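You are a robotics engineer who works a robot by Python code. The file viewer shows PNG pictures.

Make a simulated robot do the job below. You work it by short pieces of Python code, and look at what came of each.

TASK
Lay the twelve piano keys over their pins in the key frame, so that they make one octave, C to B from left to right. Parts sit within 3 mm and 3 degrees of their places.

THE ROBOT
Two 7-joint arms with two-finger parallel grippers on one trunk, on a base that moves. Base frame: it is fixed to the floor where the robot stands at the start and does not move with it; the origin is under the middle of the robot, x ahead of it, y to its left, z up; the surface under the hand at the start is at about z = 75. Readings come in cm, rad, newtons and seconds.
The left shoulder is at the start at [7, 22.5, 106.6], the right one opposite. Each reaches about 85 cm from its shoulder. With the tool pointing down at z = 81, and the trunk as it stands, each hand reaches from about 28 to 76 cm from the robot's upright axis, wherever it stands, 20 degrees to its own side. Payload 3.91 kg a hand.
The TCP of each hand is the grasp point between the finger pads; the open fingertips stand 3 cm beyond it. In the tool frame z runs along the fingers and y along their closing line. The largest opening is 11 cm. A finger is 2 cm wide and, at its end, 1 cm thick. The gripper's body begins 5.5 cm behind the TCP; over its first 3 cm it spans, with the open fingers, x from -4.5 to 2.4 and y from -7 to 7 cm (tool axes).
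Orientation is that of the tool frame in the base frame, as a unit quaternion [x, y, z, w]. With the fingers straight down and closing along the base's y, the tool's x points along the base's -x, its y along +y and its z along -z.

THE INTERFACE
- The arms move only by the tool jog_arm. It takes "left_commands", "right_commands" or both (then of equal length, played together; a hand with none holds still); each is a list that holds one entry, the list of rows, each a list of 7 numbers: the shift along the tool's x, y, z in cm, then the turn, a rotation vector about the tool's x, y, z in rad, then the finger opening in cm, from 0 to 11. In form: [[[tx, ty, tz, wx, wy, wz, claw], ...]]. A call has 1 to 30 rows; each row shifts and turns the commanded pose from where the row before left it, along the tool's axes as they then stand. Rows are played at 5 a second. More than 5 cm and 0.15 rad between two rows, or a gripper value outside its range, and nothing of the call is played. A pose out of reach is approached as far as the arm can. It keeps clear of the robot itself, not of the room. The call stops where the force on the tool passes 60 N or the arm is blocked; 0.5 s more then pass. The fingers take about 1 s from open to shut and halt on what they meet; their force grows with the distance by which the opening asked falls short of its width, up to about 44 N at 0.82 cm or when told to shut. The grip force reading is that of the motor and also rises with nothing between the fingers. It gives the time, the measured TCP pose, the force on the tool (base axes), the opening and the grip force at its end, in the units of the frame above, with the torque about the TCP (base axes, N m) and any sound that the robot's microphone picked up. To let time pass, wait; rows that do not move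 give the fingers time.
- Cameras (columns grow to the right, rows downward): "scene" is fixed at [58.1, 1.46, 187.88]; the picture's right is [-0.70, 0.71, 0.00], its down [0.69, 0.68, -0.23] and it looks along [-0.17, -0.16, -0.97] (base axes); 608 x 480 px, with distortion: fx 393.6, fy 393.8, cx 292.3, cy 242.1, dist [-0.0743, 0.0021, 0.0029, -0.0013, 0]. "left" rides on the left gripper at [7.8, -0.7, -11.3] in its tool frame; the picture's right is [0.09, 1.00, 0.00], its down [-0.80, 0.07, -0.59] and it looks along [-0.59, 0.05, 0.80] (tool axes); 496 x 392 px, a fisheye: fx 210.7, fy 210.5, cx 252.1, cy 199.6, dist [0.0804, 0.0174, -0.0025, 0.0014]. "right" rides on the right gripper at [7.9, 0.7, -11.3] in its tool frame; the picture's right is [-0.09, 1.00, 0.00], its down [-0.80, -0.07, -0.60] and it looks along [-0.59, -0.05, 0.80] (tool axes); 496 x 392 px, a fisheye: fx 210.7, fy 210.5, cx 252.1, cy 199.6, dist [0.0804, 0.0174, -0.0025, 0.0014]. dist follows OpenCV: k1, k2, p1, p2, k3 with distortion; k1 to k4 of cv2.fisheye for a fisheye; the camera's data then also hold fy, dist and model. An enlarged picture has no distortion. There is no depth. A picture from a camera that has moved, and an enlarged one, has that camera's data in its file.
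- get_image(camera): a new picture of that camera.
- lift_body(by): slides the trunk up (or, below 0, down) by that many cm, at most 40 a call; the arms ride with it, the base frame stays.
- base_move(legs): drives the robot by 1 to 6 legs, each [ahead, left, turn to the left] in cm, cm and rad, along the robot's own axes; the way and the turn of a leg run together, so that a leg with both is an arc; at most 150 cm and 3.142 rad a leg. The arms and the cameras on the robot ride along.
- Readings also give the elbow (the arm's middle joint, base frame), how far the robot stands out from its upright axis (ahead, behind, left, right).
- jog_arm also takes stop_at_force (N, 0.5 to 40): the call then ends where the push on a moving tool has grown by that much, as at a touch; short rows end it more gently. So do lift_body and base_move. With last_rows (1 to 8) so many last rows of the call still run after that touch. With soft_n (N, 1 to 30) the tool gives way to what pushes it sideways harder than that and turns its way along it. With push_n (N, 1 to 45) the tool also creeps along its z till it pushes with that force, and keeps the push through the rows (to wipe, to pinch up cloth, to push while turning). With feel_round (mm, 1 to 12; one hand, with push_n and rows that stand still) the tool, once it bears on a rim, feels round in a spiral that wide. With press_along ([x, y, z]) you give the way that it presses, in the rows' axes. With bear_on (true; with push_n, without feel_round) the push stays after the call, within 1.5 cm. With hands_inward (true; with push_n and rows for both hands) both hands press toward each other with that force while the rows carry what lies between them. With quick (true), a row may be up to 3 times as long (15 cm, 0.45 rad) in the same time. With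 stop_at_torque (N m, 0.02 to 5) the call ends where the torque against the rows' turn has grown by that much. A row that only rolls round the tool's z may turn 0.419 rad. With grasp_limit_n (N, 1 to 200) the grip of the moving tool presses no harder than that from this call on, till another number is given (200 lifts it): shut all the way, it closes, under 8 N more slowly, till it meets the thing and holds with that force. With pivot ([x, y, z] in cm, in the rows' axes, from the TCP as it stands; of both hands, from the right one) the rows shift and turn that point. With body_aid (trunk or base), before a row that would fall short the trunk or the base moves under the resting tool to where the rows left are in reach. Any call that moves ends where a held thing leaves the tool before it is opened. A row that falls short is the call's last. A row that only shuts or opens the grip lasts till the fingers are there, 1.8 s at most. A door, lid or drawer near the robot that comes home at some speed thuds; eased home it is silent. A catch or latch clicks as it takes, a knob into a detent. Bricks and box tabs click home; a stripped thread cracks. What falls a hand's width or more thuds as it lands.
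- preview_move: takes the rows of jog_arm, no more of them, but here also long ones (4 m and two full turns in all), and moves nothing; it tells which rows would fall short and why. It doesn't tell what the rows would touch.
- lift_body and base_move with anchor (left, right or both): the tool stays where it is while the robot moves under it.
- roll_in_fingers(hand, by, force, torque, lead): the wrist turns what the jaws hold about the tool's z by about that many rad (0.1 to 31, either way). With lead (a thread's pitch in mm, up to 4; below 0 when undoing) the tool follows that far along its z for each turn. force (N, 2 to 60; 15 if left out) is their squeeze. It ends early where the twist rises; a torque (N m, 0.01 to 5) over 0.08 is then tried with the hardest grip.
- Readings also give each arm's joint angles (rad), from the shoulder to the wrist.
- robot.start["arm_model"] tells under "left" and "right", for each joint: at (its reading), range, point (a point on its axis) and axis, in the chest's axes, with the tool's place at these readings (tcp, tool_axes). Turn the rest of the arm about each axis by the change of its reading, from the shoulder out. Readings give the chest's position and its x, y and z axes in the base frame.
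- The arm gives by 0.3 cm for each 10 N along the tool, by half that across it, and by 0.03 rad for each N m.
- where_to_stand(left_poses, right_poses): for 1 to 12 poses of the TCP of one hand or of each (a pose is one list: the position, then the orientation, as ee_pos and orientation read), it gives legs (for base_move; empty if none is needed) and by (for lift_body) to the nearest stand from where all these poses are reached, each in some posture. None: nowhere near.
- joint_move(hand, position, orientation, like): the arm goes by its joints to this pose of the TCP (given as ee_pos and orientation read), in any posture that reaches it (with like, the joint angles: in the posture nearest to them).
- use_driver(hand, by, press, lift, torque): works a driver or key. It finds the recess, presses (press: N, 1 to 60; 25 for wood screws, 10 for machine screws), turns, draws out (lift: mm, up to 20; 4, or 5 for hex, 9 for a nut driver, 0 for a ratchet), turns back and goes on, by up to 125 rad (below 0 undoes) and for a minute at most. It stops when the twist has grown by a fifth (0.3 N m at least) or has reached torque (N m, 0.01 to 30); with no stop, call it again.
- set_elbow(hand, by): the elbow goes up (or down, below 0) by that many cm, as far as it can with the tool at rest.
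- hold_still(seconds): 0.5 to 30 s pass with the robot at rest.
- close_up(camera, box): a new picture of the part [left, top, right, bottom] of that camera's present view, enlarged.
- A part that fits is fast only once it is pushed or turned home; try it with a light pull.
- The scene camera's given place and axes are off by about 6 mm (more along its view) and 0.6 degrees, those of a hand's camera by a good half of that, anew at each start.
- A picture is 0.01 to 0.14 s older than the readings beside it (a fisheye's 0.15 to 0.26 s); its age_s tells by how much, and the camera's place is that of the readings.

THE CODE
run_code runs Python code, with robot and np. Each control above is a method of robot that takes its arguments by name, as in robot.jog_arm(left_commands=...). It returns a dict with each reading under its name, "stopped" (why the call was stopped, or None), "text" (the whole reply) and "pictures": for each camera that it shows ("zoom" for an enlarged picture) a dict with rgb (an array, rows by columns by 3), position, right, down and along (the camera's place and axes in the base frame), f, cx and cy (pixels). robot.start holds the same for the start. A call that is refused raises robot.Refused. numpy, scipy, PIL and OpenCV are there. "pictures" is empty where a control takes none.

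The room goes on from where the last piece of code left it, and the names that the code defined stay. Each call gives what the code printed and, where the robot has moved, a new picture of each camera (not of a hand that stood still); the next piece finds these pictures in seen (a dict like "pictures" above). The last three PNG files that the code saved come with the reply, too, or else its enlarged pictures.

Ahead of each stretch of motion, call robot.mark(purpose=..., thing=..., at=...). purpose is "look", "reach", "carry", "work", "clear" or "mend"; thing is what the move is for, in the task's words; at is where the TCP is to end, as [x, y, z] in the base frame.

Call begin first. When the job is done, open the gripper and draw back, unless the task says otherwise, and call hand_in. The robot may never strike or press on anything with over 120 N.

Request:
begin()

```text
The code runs in /workdir/runs/start0.
t: 0.0
left_ee_pos: [51.06, -2.11, 105.38]
left_orientation: [0.0, 1.0, 0.0, 0.0]
left_wrist_force: [-0.4, -0.1, 0.1]
left_torque: [0.0, 0.01, 0.02]
left_finger_gap: 10.99
left_finger_force: 0.0
left_joint angles: [2.423, -0.129, -2.149, 1.098, -1.461, 1.044, 2.592]
left_elbow: [26.99, 17.34, 128.04]
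right_ee_pos: [37.87, -48.36, 103.64]
right_orientation: [0.001, 1.0, 0.001, -0.001]
right_wrist_force: [0.4, 0.2, 0.5]
right_torque: [-0.01, 0.01, -0.03]
right_finger_gap: 11.01
right_finger_force: 0.0
right_joint angles: [0.038, 2.396, -0.035, 1.688, -1.464, 0.819, 1.703]
right_elbow: [8.1, -42.9, 128.61]
trunk travel left (down, up): [-56.1, 37.9]
robot x, y, heading: [-0.07, 0.15, 0.002]
stands out: [56.3, 26.5, 28.4, 55.4]
chest position: [0.35, -0.31, 106.49]
chest axes: [[1.0, 0.0, -0.0035], [0.0, 1.0, 0.0022], [0.0035, -0.0022, 1.0]]
at 0 s; pictures: scene, right, left
```

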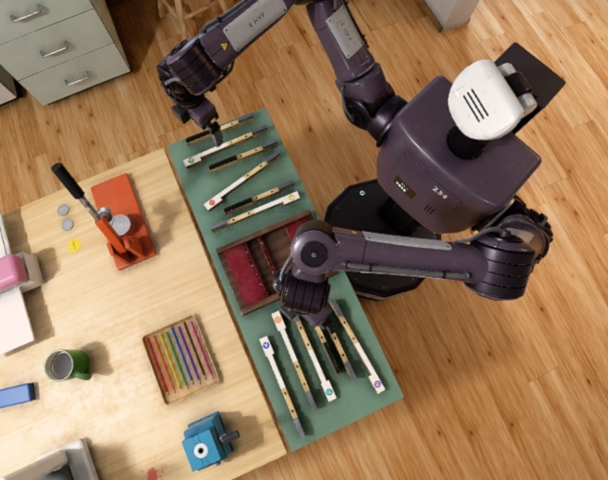

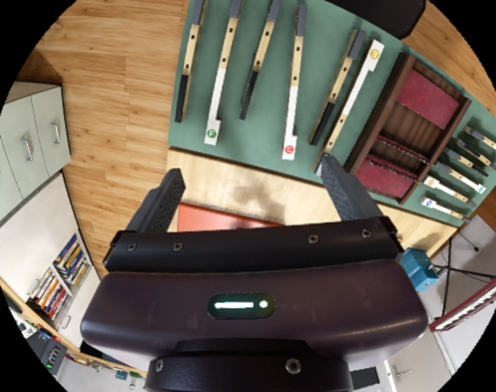

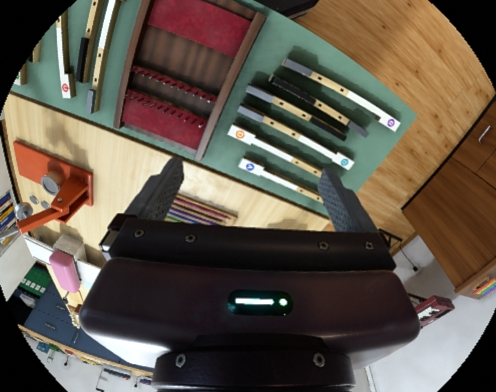

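```python
import numpy as np, cv2
from PIL import Image
print(robot.start.keys())
for k,v in robot.start['pictures'].items():
    print(k, {a:(b if a!='rgb' else b.shape) for a,b in v.items()})
print(robot.start['arm_model'])
def sv(p,name,s=1):
    im=Image.fromarray(p['rgb'] if isinstance(p,dict) else p)
    if s!=1: im=im.resize((int(im.width*s),int(im.height*s)),Image.LANCZOS)
    im.save(name)
z1=robot.close_up(camera='scene',box=[160,100,320,240])['pictures']['zoom']
z2=robot.close_up(camera='scene',box=[240,290,410,450])['pictures']['zoom']
z3=robot.close_up(camera='left',box=[100,0,280,170])['pictures']['zoom']
for z in (z1,z2,z3): print({a:(b if a!='rgb' else b.shape) for a,b in z.items()})
sv(z1,'a.png');sv(z2,'b.png');sv(z3,'c.png')
```

```text
dict_keys(['stopped', 'text', 't', 'left_ee_pos', 'left_orientation', 'left_wrist_force', 'left_torque', 'left_finger_gap', 'left_finger_force', 'left_joint angles', 'left_elbow', 'right_ee_pos', 'right_orientation', 'right_wrist_force', 'right_torque', 'right_finger_gap', 'right_finger_force', 'right_joint angles', 'right_elbow', 'trunk travel left (down, up)', 'robot x, y, heading', 'stands out', 'chest position', 'chest axes', 'pictures', 'arm_model'])
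scene {'position': array([ 58.1 ,   1.46, 187.88]), 'right': array([-0.7041,  0.7101,  0.    ]), 'down': array([ 0.6904,  0.6846, -0.2337]), 'along': array([-0.166 , -0.1646, -0.9723]), 'f': 393.6, 'cx': 292.3, 'cy': 242.1, 'fy': 393.8, 'dist': array([-0.0743,  0.0021,  0.0029, -0.0013,  0.    ]), 'model': 'radial', 'age_s': 0.127, 'rgb': (480, 608, 3)}
right {'position': array([ 30.08, -47.63, 114.9 ]), 'right': array([0.0866, 0.9962, 0.0013]), 'down': array([ 0.8011, -0.0704,  0.5944]), 'along': array([ 0.5923, -0.0505, -0.8041]), 'f': 210.7, 'cx': 252.1, 'cy': 199.6, 'fy': 210.5, 'dist': array([ 0.0804,  0.0174, -0.0025,  0.0014]), 'model': 'fisheye', 'age_s': 0.175, 'rgb': (392, 496, 3)}
left {'position': array([ 43.52,  -2.78, 116.56]), 'right': array([-8.800e-02,  9.961e-01,  2.000e-04]), 'down': array([0.8015, 0.0707, 0.5939]), 'along': array([ 0.5915,  0.0525, -0.8045]), 'f': 210.7, 'cx': 252.1, 'cy': 199.6, 'fy': 210.5, 'dist': array([ 0.0804,  0.0174, -0.0025,  0.0014]), 'model': 'fisheye', 'age_s': 0.197, 'rgb': (392, 496, 3)}
{'left': {'at': [2.42287, -0.12933, -2.1485, 1.09781, -1.46119, 1.04406, 2.59181], 'range': [[-1.15192, 2.96706], [-0.40143, 2.56563], [-2.56563, 2.56563], [0.03491, 2.51327], [-1.46608, 1.46608], [-2.00713, 2.00713], [-3.00197, 3.00197]], 'point': [[6.63, 15.73, 0.01], [6.63, 22.73, -0.01], [12.48, 21.59, 6.73], [26.82, 17.25, 21.59], [44.77, -4.98, 21.93], [50.32, -1.6, 18.18], [50.35, -1.62, 12.68]], 'axis': [[0.0, -1.0, 0.0022], [-0.755, 0.0014, 0.6558], [-0.6503, 0.1274, -0.7489], [0.6787, 0.5404, -0.4974], [-0.4234, -0.2654, -0.8662], [-0.5223, 0.8528, -0.006], [-0.0062, 0.0033, 1.0]], 'slides': [False, False, False, False, False, False, False], 'tcp': [50.44, -1.67, -0.82], 'tool_axes': [[-1.0, 0.0003, -0.0062], [0.0003, 1.0, -0.0033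], [0.0062, -0.0033, -1.0]]}, 'right': {'at': [0.03892, 2.39599, -0.03421, 1.68791, -1.46433, 0.81821, 1.70344], 'range': [[-1.15192, 2.96706], [-0.40143, 2.56563], [-2.56563, 2.56563], [0.03491, 2.51327], [-1.46608, 1.46608], [-2.00713, 2.00713], [-3.00197, 3.00197]], 'point': [[6.63, -15.27, 0.08], [6.63, -22.27, 0.09], [6.35, -28.36, 6.71], [7.69, -42.62, 22.2], [36.26, -42.43, 21.76], [37.01, -47.87, 16.65], [37.04, -47.89, 11.15]], 'axis': [[0.0, -1.0, 0.0022], [-0.9991, -0.0001, -0.0424], [-0.0311, -0.6768, 0.7355], [0.0055, 0.7358, 0.6772], [0.0858, -0.6751, 0.7327], [0.9912, 0.132, 0.0055], [0.006, -0.0034, -1.0]], 'slides': [False, False, False, False, False, False, False], 'tcp': [37.13, -47.94, -2.35], 'tool_axes': [[-1.0, 0.0003, -0.006], [0.0003, 1.0, -0.0034], [0.006, -0.0034, -1.0]]}}
{'position': array([ 58.1 ,   1.46, 187.88]), 'right': array([-0.7041,  0.7101,  0.    ]), 'down': array([ 0.6904,  0.6846, -0.2337]), 'along': array([-0.166 , -0.1646, -0.9723]), 'f': 1320.6, 'cx': 483.0, 'cy': 487.1, 'age_s': 0.127, 'rgb': (480, 608, 3)}
{'position': array([ 58.1 ,   1.46, 187.88]), 'right': array([-0.7041,  0.7101,  0.    ]), 'down': array([ 0.6904,  0.6846, -0.2337]), 'along': array([-0.166 , -0.1646, -0.9723]), 'f': 1144.9, 'cx': 205.2, 'cy': -139.5, 'age_s': 0.127, 'rgb': (480, 608, 3)}
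{'position': array([ 43.52,  -2.78, 116.56]), 'right': array([-8.800e-02,  9.961e-01,  2.000e-04]), 'down': array([0.8015, 0.0707, 0.5939]), 'along': array([ 0.5915,  0.0525, -0.8045]), 'f': 378.0, 'cx': 424.7, 'cy': 549.5, 'age_s': 0.197, 'rgb': (496, 496, 3)}
at 0 s; pictures: a.png, b.png, c.png
```

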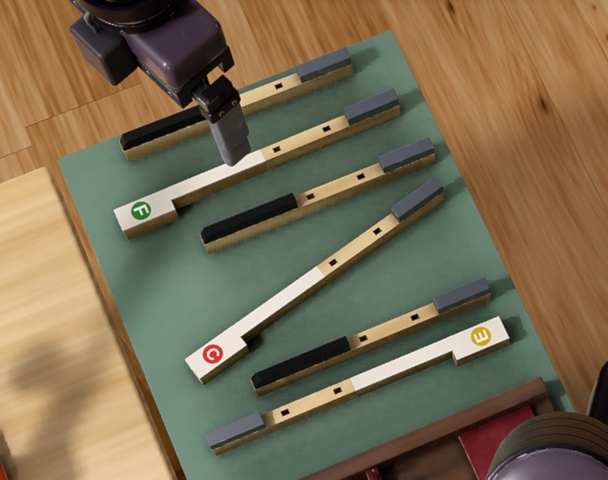

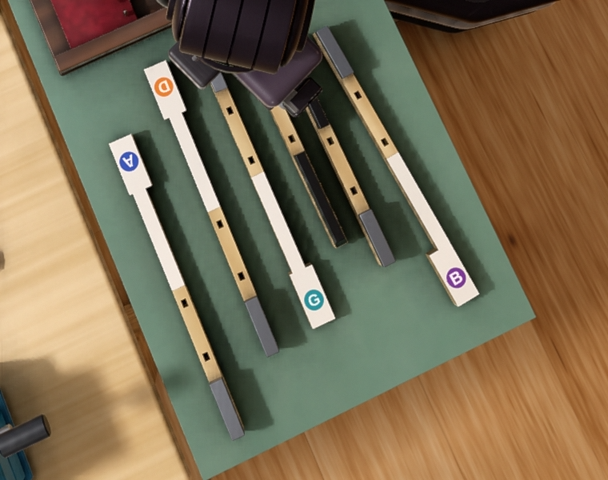

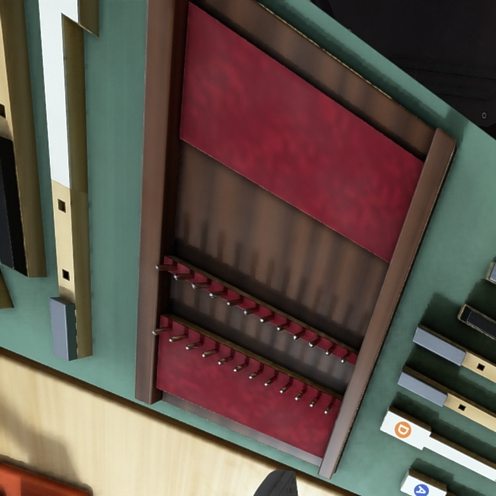

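```python
def cu(cam,box): return robot.close_up(camera=cam,box=[int(b) for b in box])['pictures']['zoom']
Z={}
Z['Lpins']=cu('left',[120,50,220,150])
Z['Rpins']=cu('right',[345,115,435,205])
Z['Sfr']=cu('scene',[205,210,325,320])
for k in ('Lpins','Rpins','Sfr'):
    print({a:(b if a!='rgb' else b.shape) for a,b in Z[k].items()})
sv(Z['Lpins'],'a.png',2);sv(Z['Rpins'],'b.png',2);sv(Z['Sfr'],'c.png',2)
```

```text
{'position': array([ 43.52,  -2.78, 116.56]), 'right': array([-8.800e-02,  9.961e-01,  2.000e-04]), 'down': array([0.8015, 0.0707, 0.5939]), 'along': array([ 0.5915,  0.0525, -0.8045]), 'f': 736.8, 'cx': 601.9, 'cy': 672.9, 'age_s': 0.197, 'rgb': (496, 496, 3)}
{'position': array([ 30.08, -47.63, 114.9 ]), 'right': array([0.0866, 0.9962, 0.0013]), 'down': array([ 0.8011, -0.0704,  0.5944]), 'along': array([ 0.5923, -0.0505, -0.8041]), 'f': 754.1, 'cx': -349.9, 'cy': 431.8, 'age_s': 0.175, 'rgb': (496, 496, 3)}
{'position': array([ 58.1 ,   1.46, 187.88]), 'right': array([-0.7041,  0.7101,  0.    ]), 'down': array([ 0.6904,  0.6846, -0.2337]), 'along': array([-0.166 , -0.1646, -0.9723]), 'f': 1711.0, 'cx': 423.2, 'cy': 140.2, 'age_s': 0.127, 'rgb': (480, 608, 3)}
at 0 s; pictures: a.png, b.png, c.png
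```

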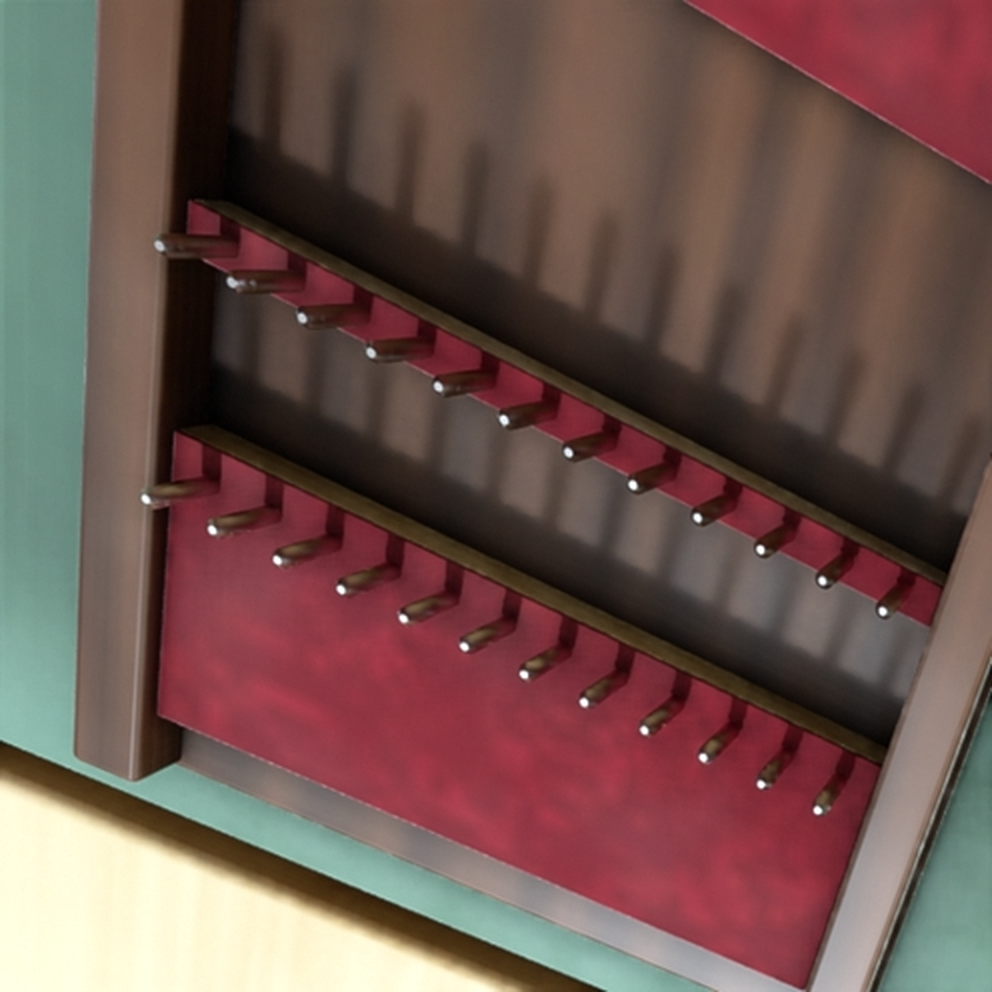

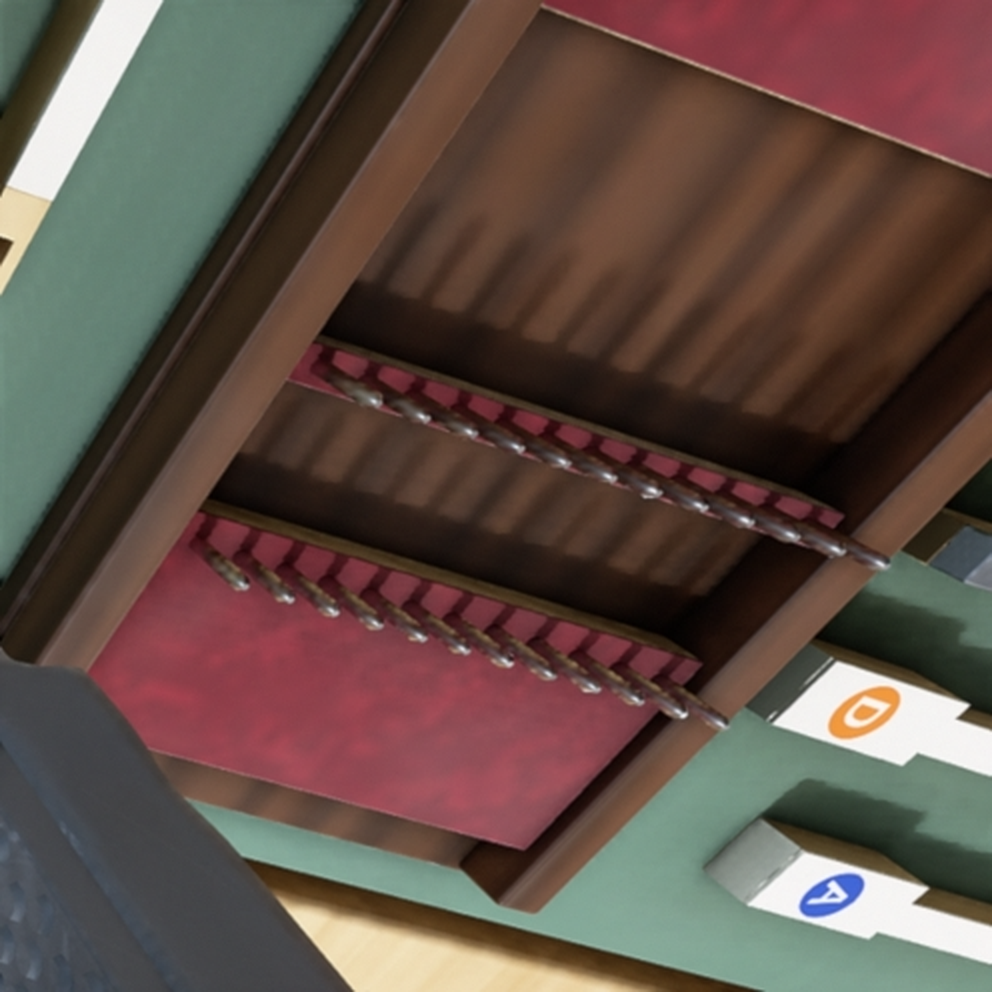

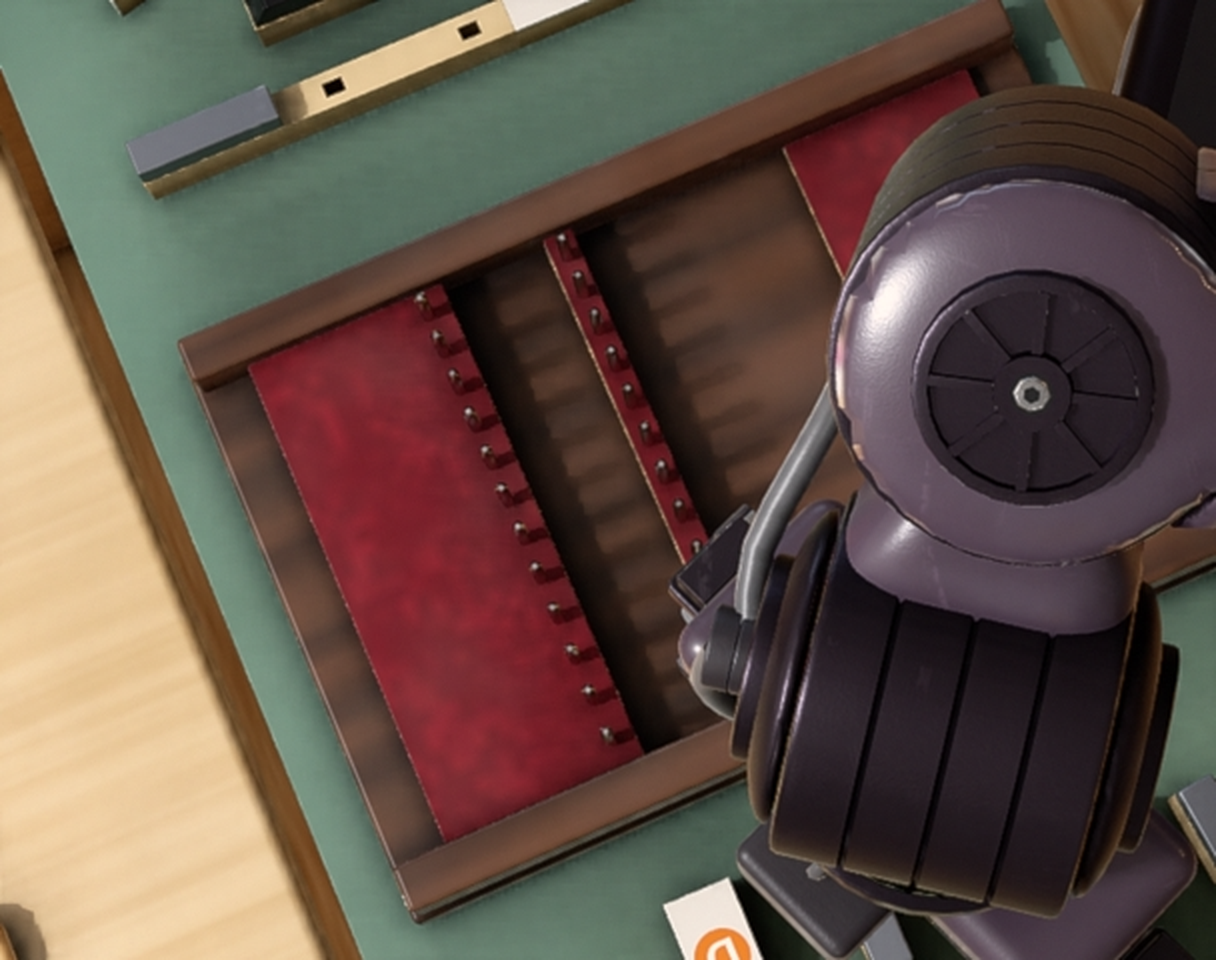

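```python
from scipy.spatial.transform import Rotation as Rot
from scipy.optimize import least_squares
np.set_printoptions(precision=3,suppress=True,linewidth=160)
def camR(p):
    M=np.array([p['right'],p['down'],p['along']],float).T
    u,s,vt=np.linalg.svd(M); return u@vt
def proj(p,X,R=None,C=None):
    X=np.asarray(X,float); sh=X.shape[:-1]
    if R is None: R=camR(p); C=np.asarray(p['position'],float)
    Y=(X.reshape(-1,3)-C)@R
    m=p.get('model'); fx=p['f']; fy=p.get('fy',fx)
    if m=='fisheye':
        r=np.hypot(Y[:,0],Y[:,1]); th=np.arctan2(r,Y[:,2]); k=p['dist']
        td=th*(1+k[0]*th**2+k[1]*th**4+k[2]*th**6+k[3]*th**8)
        a=Y[:,0]/np.maximum(r,1e-9)*td; b=Y[:,1]/np.maximum(r,1e-9)*td
    else:
        a=Y[:,0]/Y[:,2]; b=Y[:,1]/Y[:,2]
        if m=='radial':
            k1,k2,p1,p2,k3=p['dist']; r2=a*a+b*b; g=1+k1*r2+k2*r2**2+k3*r2**3
            a,b=a*g+2*p1*a*b+p2*(r2+2*a*a), b*g+p1*(r2+2*b*b)+2*p2*a*b
    return np.stack([fx*a+p['cx'],fy*b+p['cy']],-1).reshape(sh+(2,))
def ray(p,uv,R=None):
    uv=np.asarray(uv,float).reshape(-1,1,2); fx=p['f']; fy=p.get('fy',fx)
    K=np.array([[fx,0,p['cx']],[0,fy,p['cy']],[0,0,1.]]); m=p.get('model')
    if m=='fisheye': n=cv2.fisheye.undistortPoints(uv,K,np.array(p['dist'],float))
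    elif m=='radial': n=cv2.undistortPoints(uv,K,np.array(p['dist'],float))
    else: n=(uv-[p['cx'],p['cy']])/[fx,fy]
    n=n.reshape(-1,2); d=np.c_[n,np.ones(len(n))]@(camR(p) if R is None else R).T
    return d/np.linalg.norm(d,axis=1,keepdims=True)
def onz(p,uv,z,R=None,C=None):
    d=ray(p,uv,R); C=np.asarray(p['position'] if C is None else C,float)
    return C+d*((z-C[2])/d[:,2])[:,None]
def tri(obs):
    A=np.zeros((3,3));b=np.zeros(3)
    for p,uv in obs:
        d=ray(p,uv)[0]; M=np.eye(3)-np.outer(d,d); A+=M; b+=M@p['position']
    X=np.linalg.solve(A,b)
    return X,[np.linalg.norm(np.cross(X-p['position'],ray(p,uv)[0])) for p,uv in obs]
def h2(u): return (np.array(u,float)+.5)/2-.5
L1=[(160,245),(233,283),(302,317),(371,352),(438,386),(504,420),(569,452),(634,485),(697,517),(760,549),(822,580),(883,611)]
L2=[(146,498),(212,529),(278,559),(341,589),(403,617),(464,646),(525,674),(585,702),(645,730),(704,757),(761,784),(818,810)]
R1=[(376,401),(423,417),(470,432),(516,447),(562,462),(609,477),(652,493),(701,506),(747,521),(793,536),(838,551),(884,565)]
R2=[(243,586),(288,599),(332,612),(376,625),(420,637),(463,650),(507,663),(549,676),(593,689),(637,702),(680,715),(723,725)]
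S1=[(561,238),(578,275),(595,312),(612,349),(628,386),(645,424),(661,463),(679,503),(696,546)]
S2=[(419,298),(436,335),(453,374),(469,413),(486,451),(502,489),(519,528),(536,568),(553,608),(570,650),(588,691),(605,733)]
for La,Ra,Sa in ((L1,R1,S1),(L2,R2,S2)):
    for i in range(12):
        o=[(Z['Lpins'],h2(La[i])),(Z['Rpins'],h2(Ra[i]))]
        X,e=tri(o)
        s=''
        if i<len(Sa):
            X2,e2=tri(o+[(Z['Sfr'],h2(Sa[i]))]); s=(X2,np.array(e2))
        print(i,X,np.array(e),s)
def ortho(p,z,x0,x1,y0,y1,s=10,R=None,C=None):
    xs=np.arange(x1,x0,-1/s); ys=np.arange(y1,y0,-1/s)
    X=np.stack(np.broadcast_arrays(xs[:,None],ys[None,:],z),-1)
    uv=proj(p,X,R,C).astype(np.float32)
    return cv2.remap(p['rgb'],uv[...,0],uv[...,1],cv2.INTER_CUBIC)
def grid(im,x0,x1,y0,y1,s,st=5):
    im=im.copy()
    for x in np.arange(np.ceil(x0/st)*st,x1,st):
        r=int(round((x1-x)*s)); cv2.line(im,(0,r),(12,r),(255,255,0),1); cv2.putText(im,'%g'%x,(14,r+4),0,.4,(255,255,0),1)
        for y in np.arange(np.ceil(y0/st)*st,y1,st):
            cv2.drawMarker(im,(int(round((y1-y)*s)),r),(255,255,0),0,4,1)
    for y in np.arange(np.ceil(y0/st)*st,y1,st):
        c=int(round((y1-y)*s)); cv2.line(im,(c,0),(c,12),(255,255,0),1); cv2.putText(im,'%g'%y,(c-8,24),0,.4,(255,255,0),1)
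    return im
Z['Sall']=cu('scene',[150,90,420,460])
B=(10,85,-70,30)
sv(grid(ortho(Z['Sall'],77,*B,s=12),*B,12),'a.png')
```

```text
0 [ 44.873 -23.439  79.849] [0.277 0.277] (array([ 44.961, -23.82 ,  79.972]), array([0.346, 0.537, 0.639]))
1 [ 45.377 -22.183  79.833] [0.279 0.279] (array([ 45.453, -22.557,  79.962]), array([0.352, 0.522, 0.618]))
2 [ 45.839 -20.944  79.851] [0.272 0.272] (array([ 45.919, -21.305,  79.971]), array([0.336, 0.51 , 0.601]))
3 [ 46.324 -19.693  79.84 ] [0.271 0.271] (array([ 46.397, -20.05 ,  79.965]), array([0.339, 0.499, 0.588]))
4 [ 46.805 -18.442  79.848] [0.27 0.27] (array([ 46.879, -18.804,  79.977]), array([0.345, 0.5  , 0.596]))
5 [ 47.291 -17.172  79.879] [0.275 0.275] (array([ 47.365, -17.529,  80.008]), array([0.343, 0.502, 0.59 ]))
6 [ 47.791 -15.921  79.855] [0.246 0.246] (array([ 47.875, -16.273,  79.977]), array([0.327, 0.479, 0.59 ]))
7 [ 48.259 -14.603  79.892] [0.275 0.275] (array([ 48.357, -14.947,  80.004]), array([0.316, 0.512, 0.592]))
8 [ 48.751 -13.312  79.922] [0.272 0.272] (array([ 48.89 , -13.62 ,  79.989]), array([0.258, 0.528, 0.587]))
9 [ 49.256 -11.995  79.941] [0.271 0.271] 
10 [ 49.763 -10.676  79.949] [0.262 0.262] 
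11 [50.263 -9.341 79.968] [0.271 0.271] 
0 [ 49.481 -25.192  79.855] [0.239 0.239] (array([ 49.579, -25.595,  79.955]), array([0.331, 0.543, 0.692]))
1 [ 49.96  -23.943  79.863] [0.245 0.245] (array([ 50.05 , -24.334,  79.965]), array([0.329, 0.533, 0.669]))
2 [ 50.445 -22.684  79.841] [0.239 0.239] (array([ 50.543, -23.055,  79.93 ]), array([0.308, 0.518, 0.643]))
3 [ 50.928 -21.437  79.856] [0.245 0.245] (array([ 51.043, -21.791,  79.927]), array([0.283, 0.525, 0.631]))
4 [ 51.386 -20.182  79.865] [0.248 0.248] (array([ 51.508, -20.525,  79.927]), array([0.272, 0.524, 0.621]))
5 [ 51.878 -18.929  79.874] [0.251 0.251] (array([ 52.   , -19.271,  79.938]), array([0.274, 0.525, 0.621]))
6 [ 52.362 -17.644  79.893] [0.246 0.246] (array([ 52.487, -17.981,  79.955]), array([0.271, 0.519, 0.619]))
7 [ 52.867 -16.369  79.879] [0.24 0.24] (array([ 52.995, -16.694,  79.936]), array([0.261, 0.508, 0.605]))
8 [ 53.37  -15.053  79.896] [0.241 0.241] (array([ 53.498, -15.383,  79.958]), array([0.268, 0.51 , 0.613]))
9 [ 53.866 -13.731  79.921] [0.235 0.235] (array([ 54.017, -14.051,  79.964]), array([0.249, 0.517, 0.623]))
10 [ 54.367 -12.428  79.952] [0.235 0.235] (array([ 54.52 , -12.734,  79.991]), array([0.239, 0.51 , 0.608]))
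11 [ 54.843 -11.099  79.932] [0.263 0.263] (array([ 55.023, -11.405,  79.955]), array([0.232, 0.557, 0.639]))
at 0 s; pictures: a.png
```

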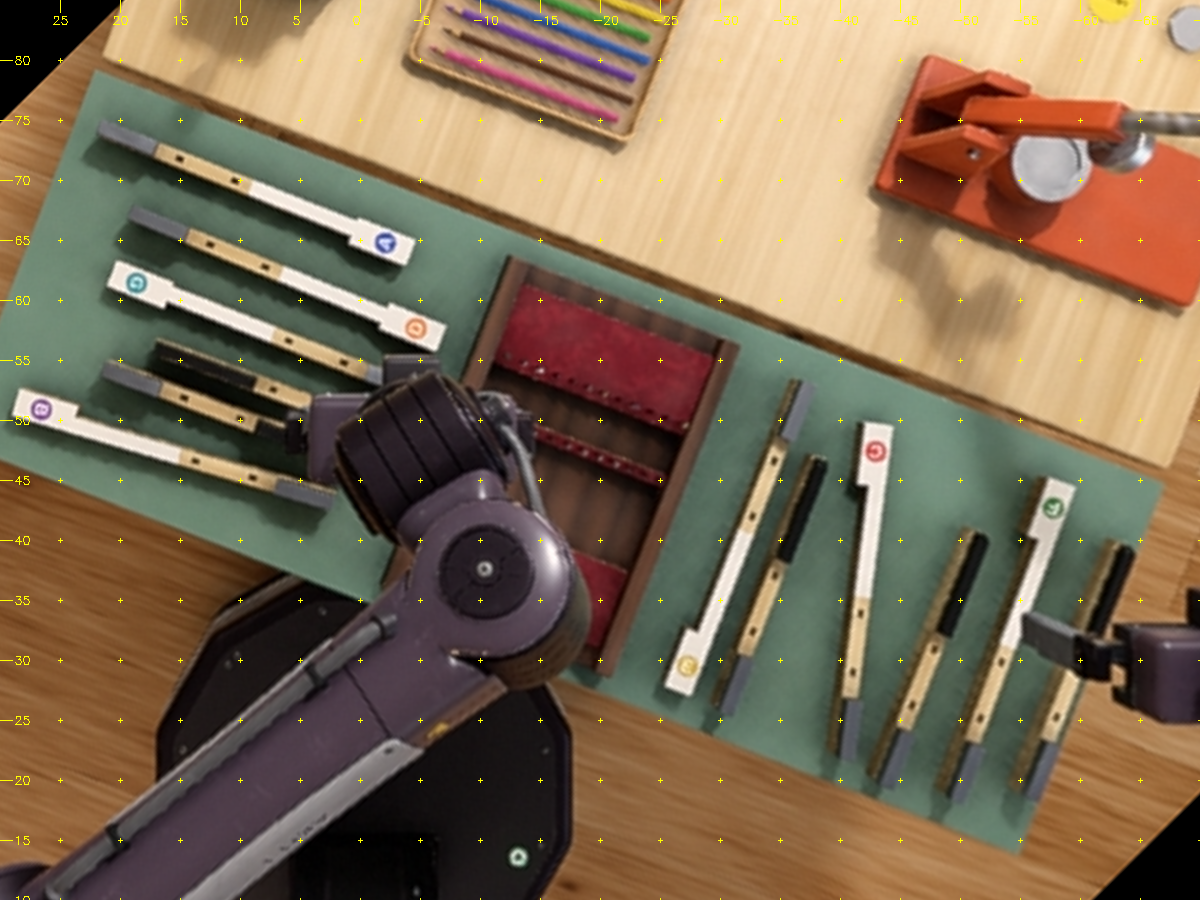

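```python
import time
SZ={'scene':(608,480),'left':(496,392),'right':(496,392)}
def tiles(cam,box,w=100,h=None,ov=8):
    h=h or (int(w*480/608) if cam=='scene' else w)
    l,t,r,b=box
    nx=max(1,int(np.ceil((r-l-ov)/(w-ov)))); ny=max(1,int(np.ceil((b-t-ov)/(h-ov))))
    xs=np.linspace(l,r-w,nx) if nx>1 else [(l+r-w)/2]; ys=np.linspace(t,b-h,ny) if ny>1 else [(t+b-h)/2]
    W,H=SZ[cam]; out=[]
    for y in ys:
        for x in xs:
            x=int(np.clip(x,0,W-w)); y=int(np.clip(y,0,H-h))
            try: out.append(cu(cam,[x,y,x+w,y+h]))
            except robot.Refused as e: print('ref',x,y,e)
    return out
def mosaic(ts,R,f,ext):
    # virtual pinhole with axes R (columns right,down,along); ext = normalized (a0,a1,b0,b1)
    a0,a1,b0,b1=ext; W=int((a1-a0)*f); H=int((b1-b0)*f); cx=-a0*f; cy=-b0*f
    Kv=np.array([[f,0,cx],[0,f,cy],[0,0,1.]])
    acc=np.zeros((H,W,3),np.float32); ws=np.zeros((H,W),np.float32)
    for t in ts:
        K=np.array([[t['f'],0,t['cx']],[0,t['f'],t['cy']],[0,0,1.]])
        Hm=K@camR(t).T@R@np.linalg.inv(Kv)
        h,w=t['rgb'].shape[:2]
        wy=np.minimum(np.arange(h),np.arange(h)[::-1]); wx=np.minimum(np.arange(w),np.arange(w)[::-1])
        wt=(np.clip(np.minimum(wy[:,None],wx[None,:])-2,0,40)/40.).astype(np.float32)**2*(t['f']/1000)**4
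        im=cv2.warpPerspective(t['rgb'].astype(np.float32),Hm,(W,H),flags=cv2.INTER_CUBIC|cv2.WARP_INVERSE_MAP)
        ww=cv2.warpPerspective(wt,Hm,(W,H),flags=cv2.INTER_LINEAR|cv2.WARP_INVERSE_MAP)
        acc+=im*ww[...,None]; ws+=ww
    rgb=np.clip(acc/np.maximum(ws,1e-9)[...,None],0,255).astype(np.uint8)
    return dict(rgb=rgb,position=np.array(ts[0]['position'],float),right=R[:,0],down=R[:,1],along=R[:,2],f=f,cx=cx,cy=cy)
def downR(yaw):
    # picture's up = direction yaw in the base frame
    u=np.array([np.cos(yaw),np.sin(yaw),0]); v=np.array([-np.sin(yaw),np.cos(yaw),0])
    return np.array([-v,-u,[0,0,-1.]]).T
def extent(C,R,pts):
    Y=(np.asarray(pts,float)-C)@R; n=Y[:,:2]/Y[:,2:]
    return n[:,0].min(),n[:,0].max(),n[:,1].min(),n[:,1].max()
t0=time.time()
TS=tiles('scene',[170,105,310,240])+tiles('scene',[210,205,325,320])+tiles('scene',[250,295,395,445])
print(len(TS),time.time()-t0,[t['f'] for t in TS])
YAW0=np.radians(-21)
mat=[[80,23,75],[47,35,75],[13,-55,75],[45,-68,75]]
Rv=downR(YAW0)
MS=mosaic(TS,Rv,2300,extent(TS[0]['position'],Rv,mat))
print(MS['rgb'].shape)
sv(MS,'a.png')
```

```text
14 9.53479814529419 [2345.1, 2362.4, 2364.6, 2379.8, 2384.2, 2388.7, 2384.2, 2384.2, 2375.4, 2360.2, 2362.4, 2347.3, 2331.8, 2308.0]
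(715, 1986, 3)
at 0 s; pictures: a.png
```

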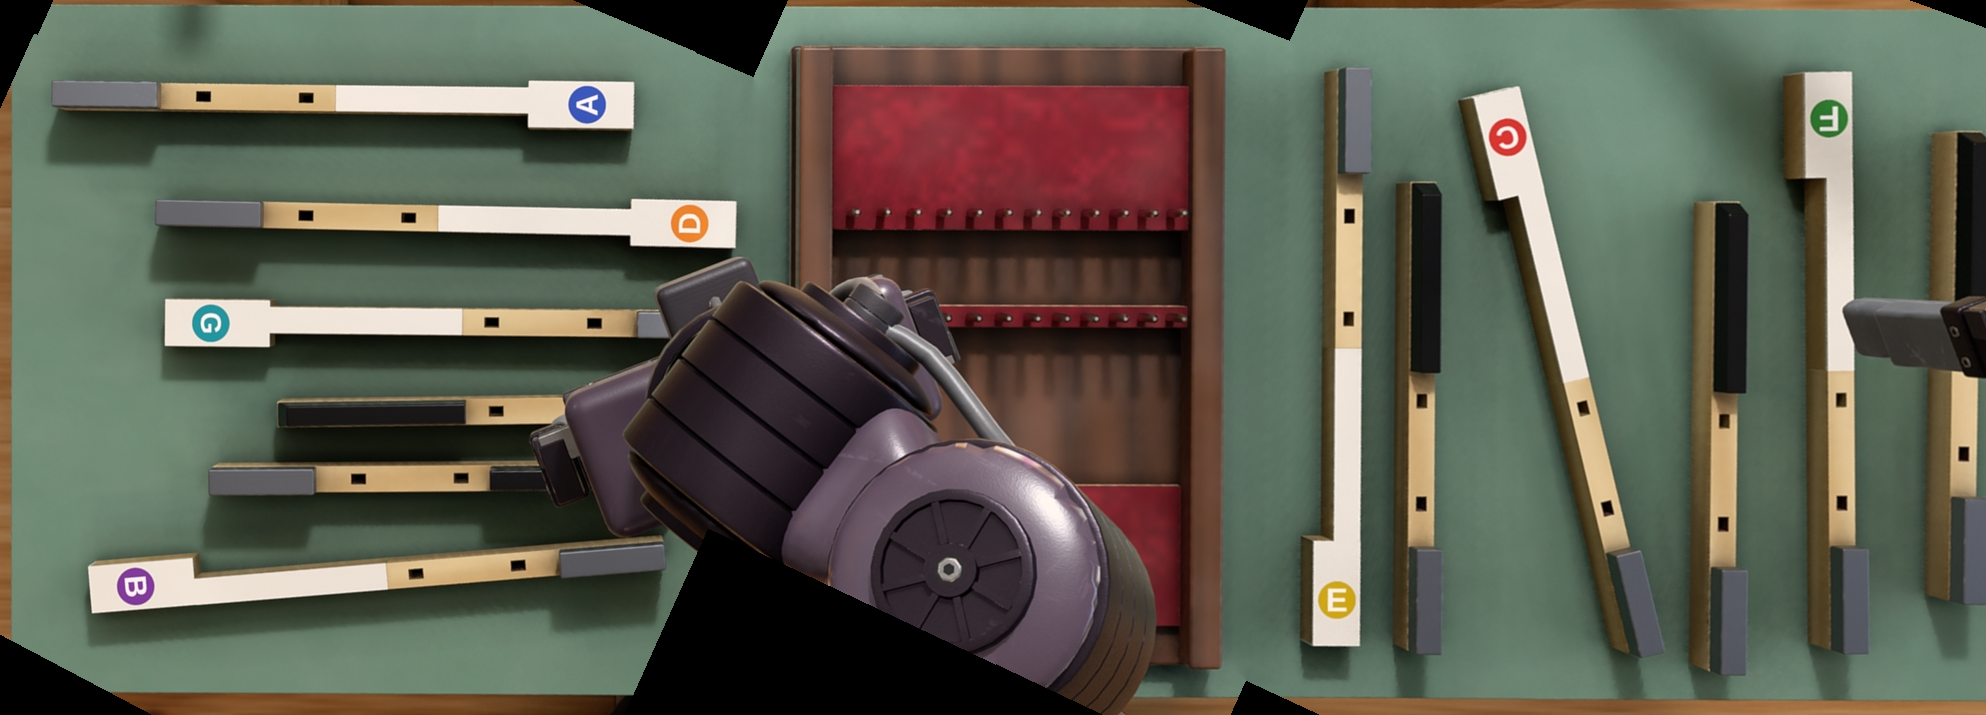

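```python
mat=[[82,28,75],[47,40,75],[8,-62,75],[43,-76,75]]
MS=mosaic(TS,Rv,2300,extent(TS[0]['position'],Rv,mat))
t0=time.time()
TL=tiles('left',[40,0,410,210],w=82)
TR=tiles('right',[165,0,496,225],w=82)
print(len(TL),len(TR),time.time()-t0)
def fr(u,v,z=77,o=(47.5,-16.5)):
    return np.array([o[0]+u*np.cos(YAW0)-v*np.sin(YAW0),o[1]+u*np.sin(YAW0)+v*np.cos(YAW0),z])
ML=mosaic(TL,Rv,1000,extent(TL[0]['position'],Rv,[fr(-18,48),fr(15,-24)]))
MR=mosaic(TR,Rv,1000,extent(TR[0]['position'],Rv,[fr(-18,20),fr(15,-50)]))
print(ML['rgb'].shape,MR['rgb'].shape)
sv(ML,'a.png');sv(MR,'b.png')
```

```text
15 15 21.709225177764893
(834, 1820, 3) (870, 1846, 3)
at 0 s; pictures: a.png, b.png
```

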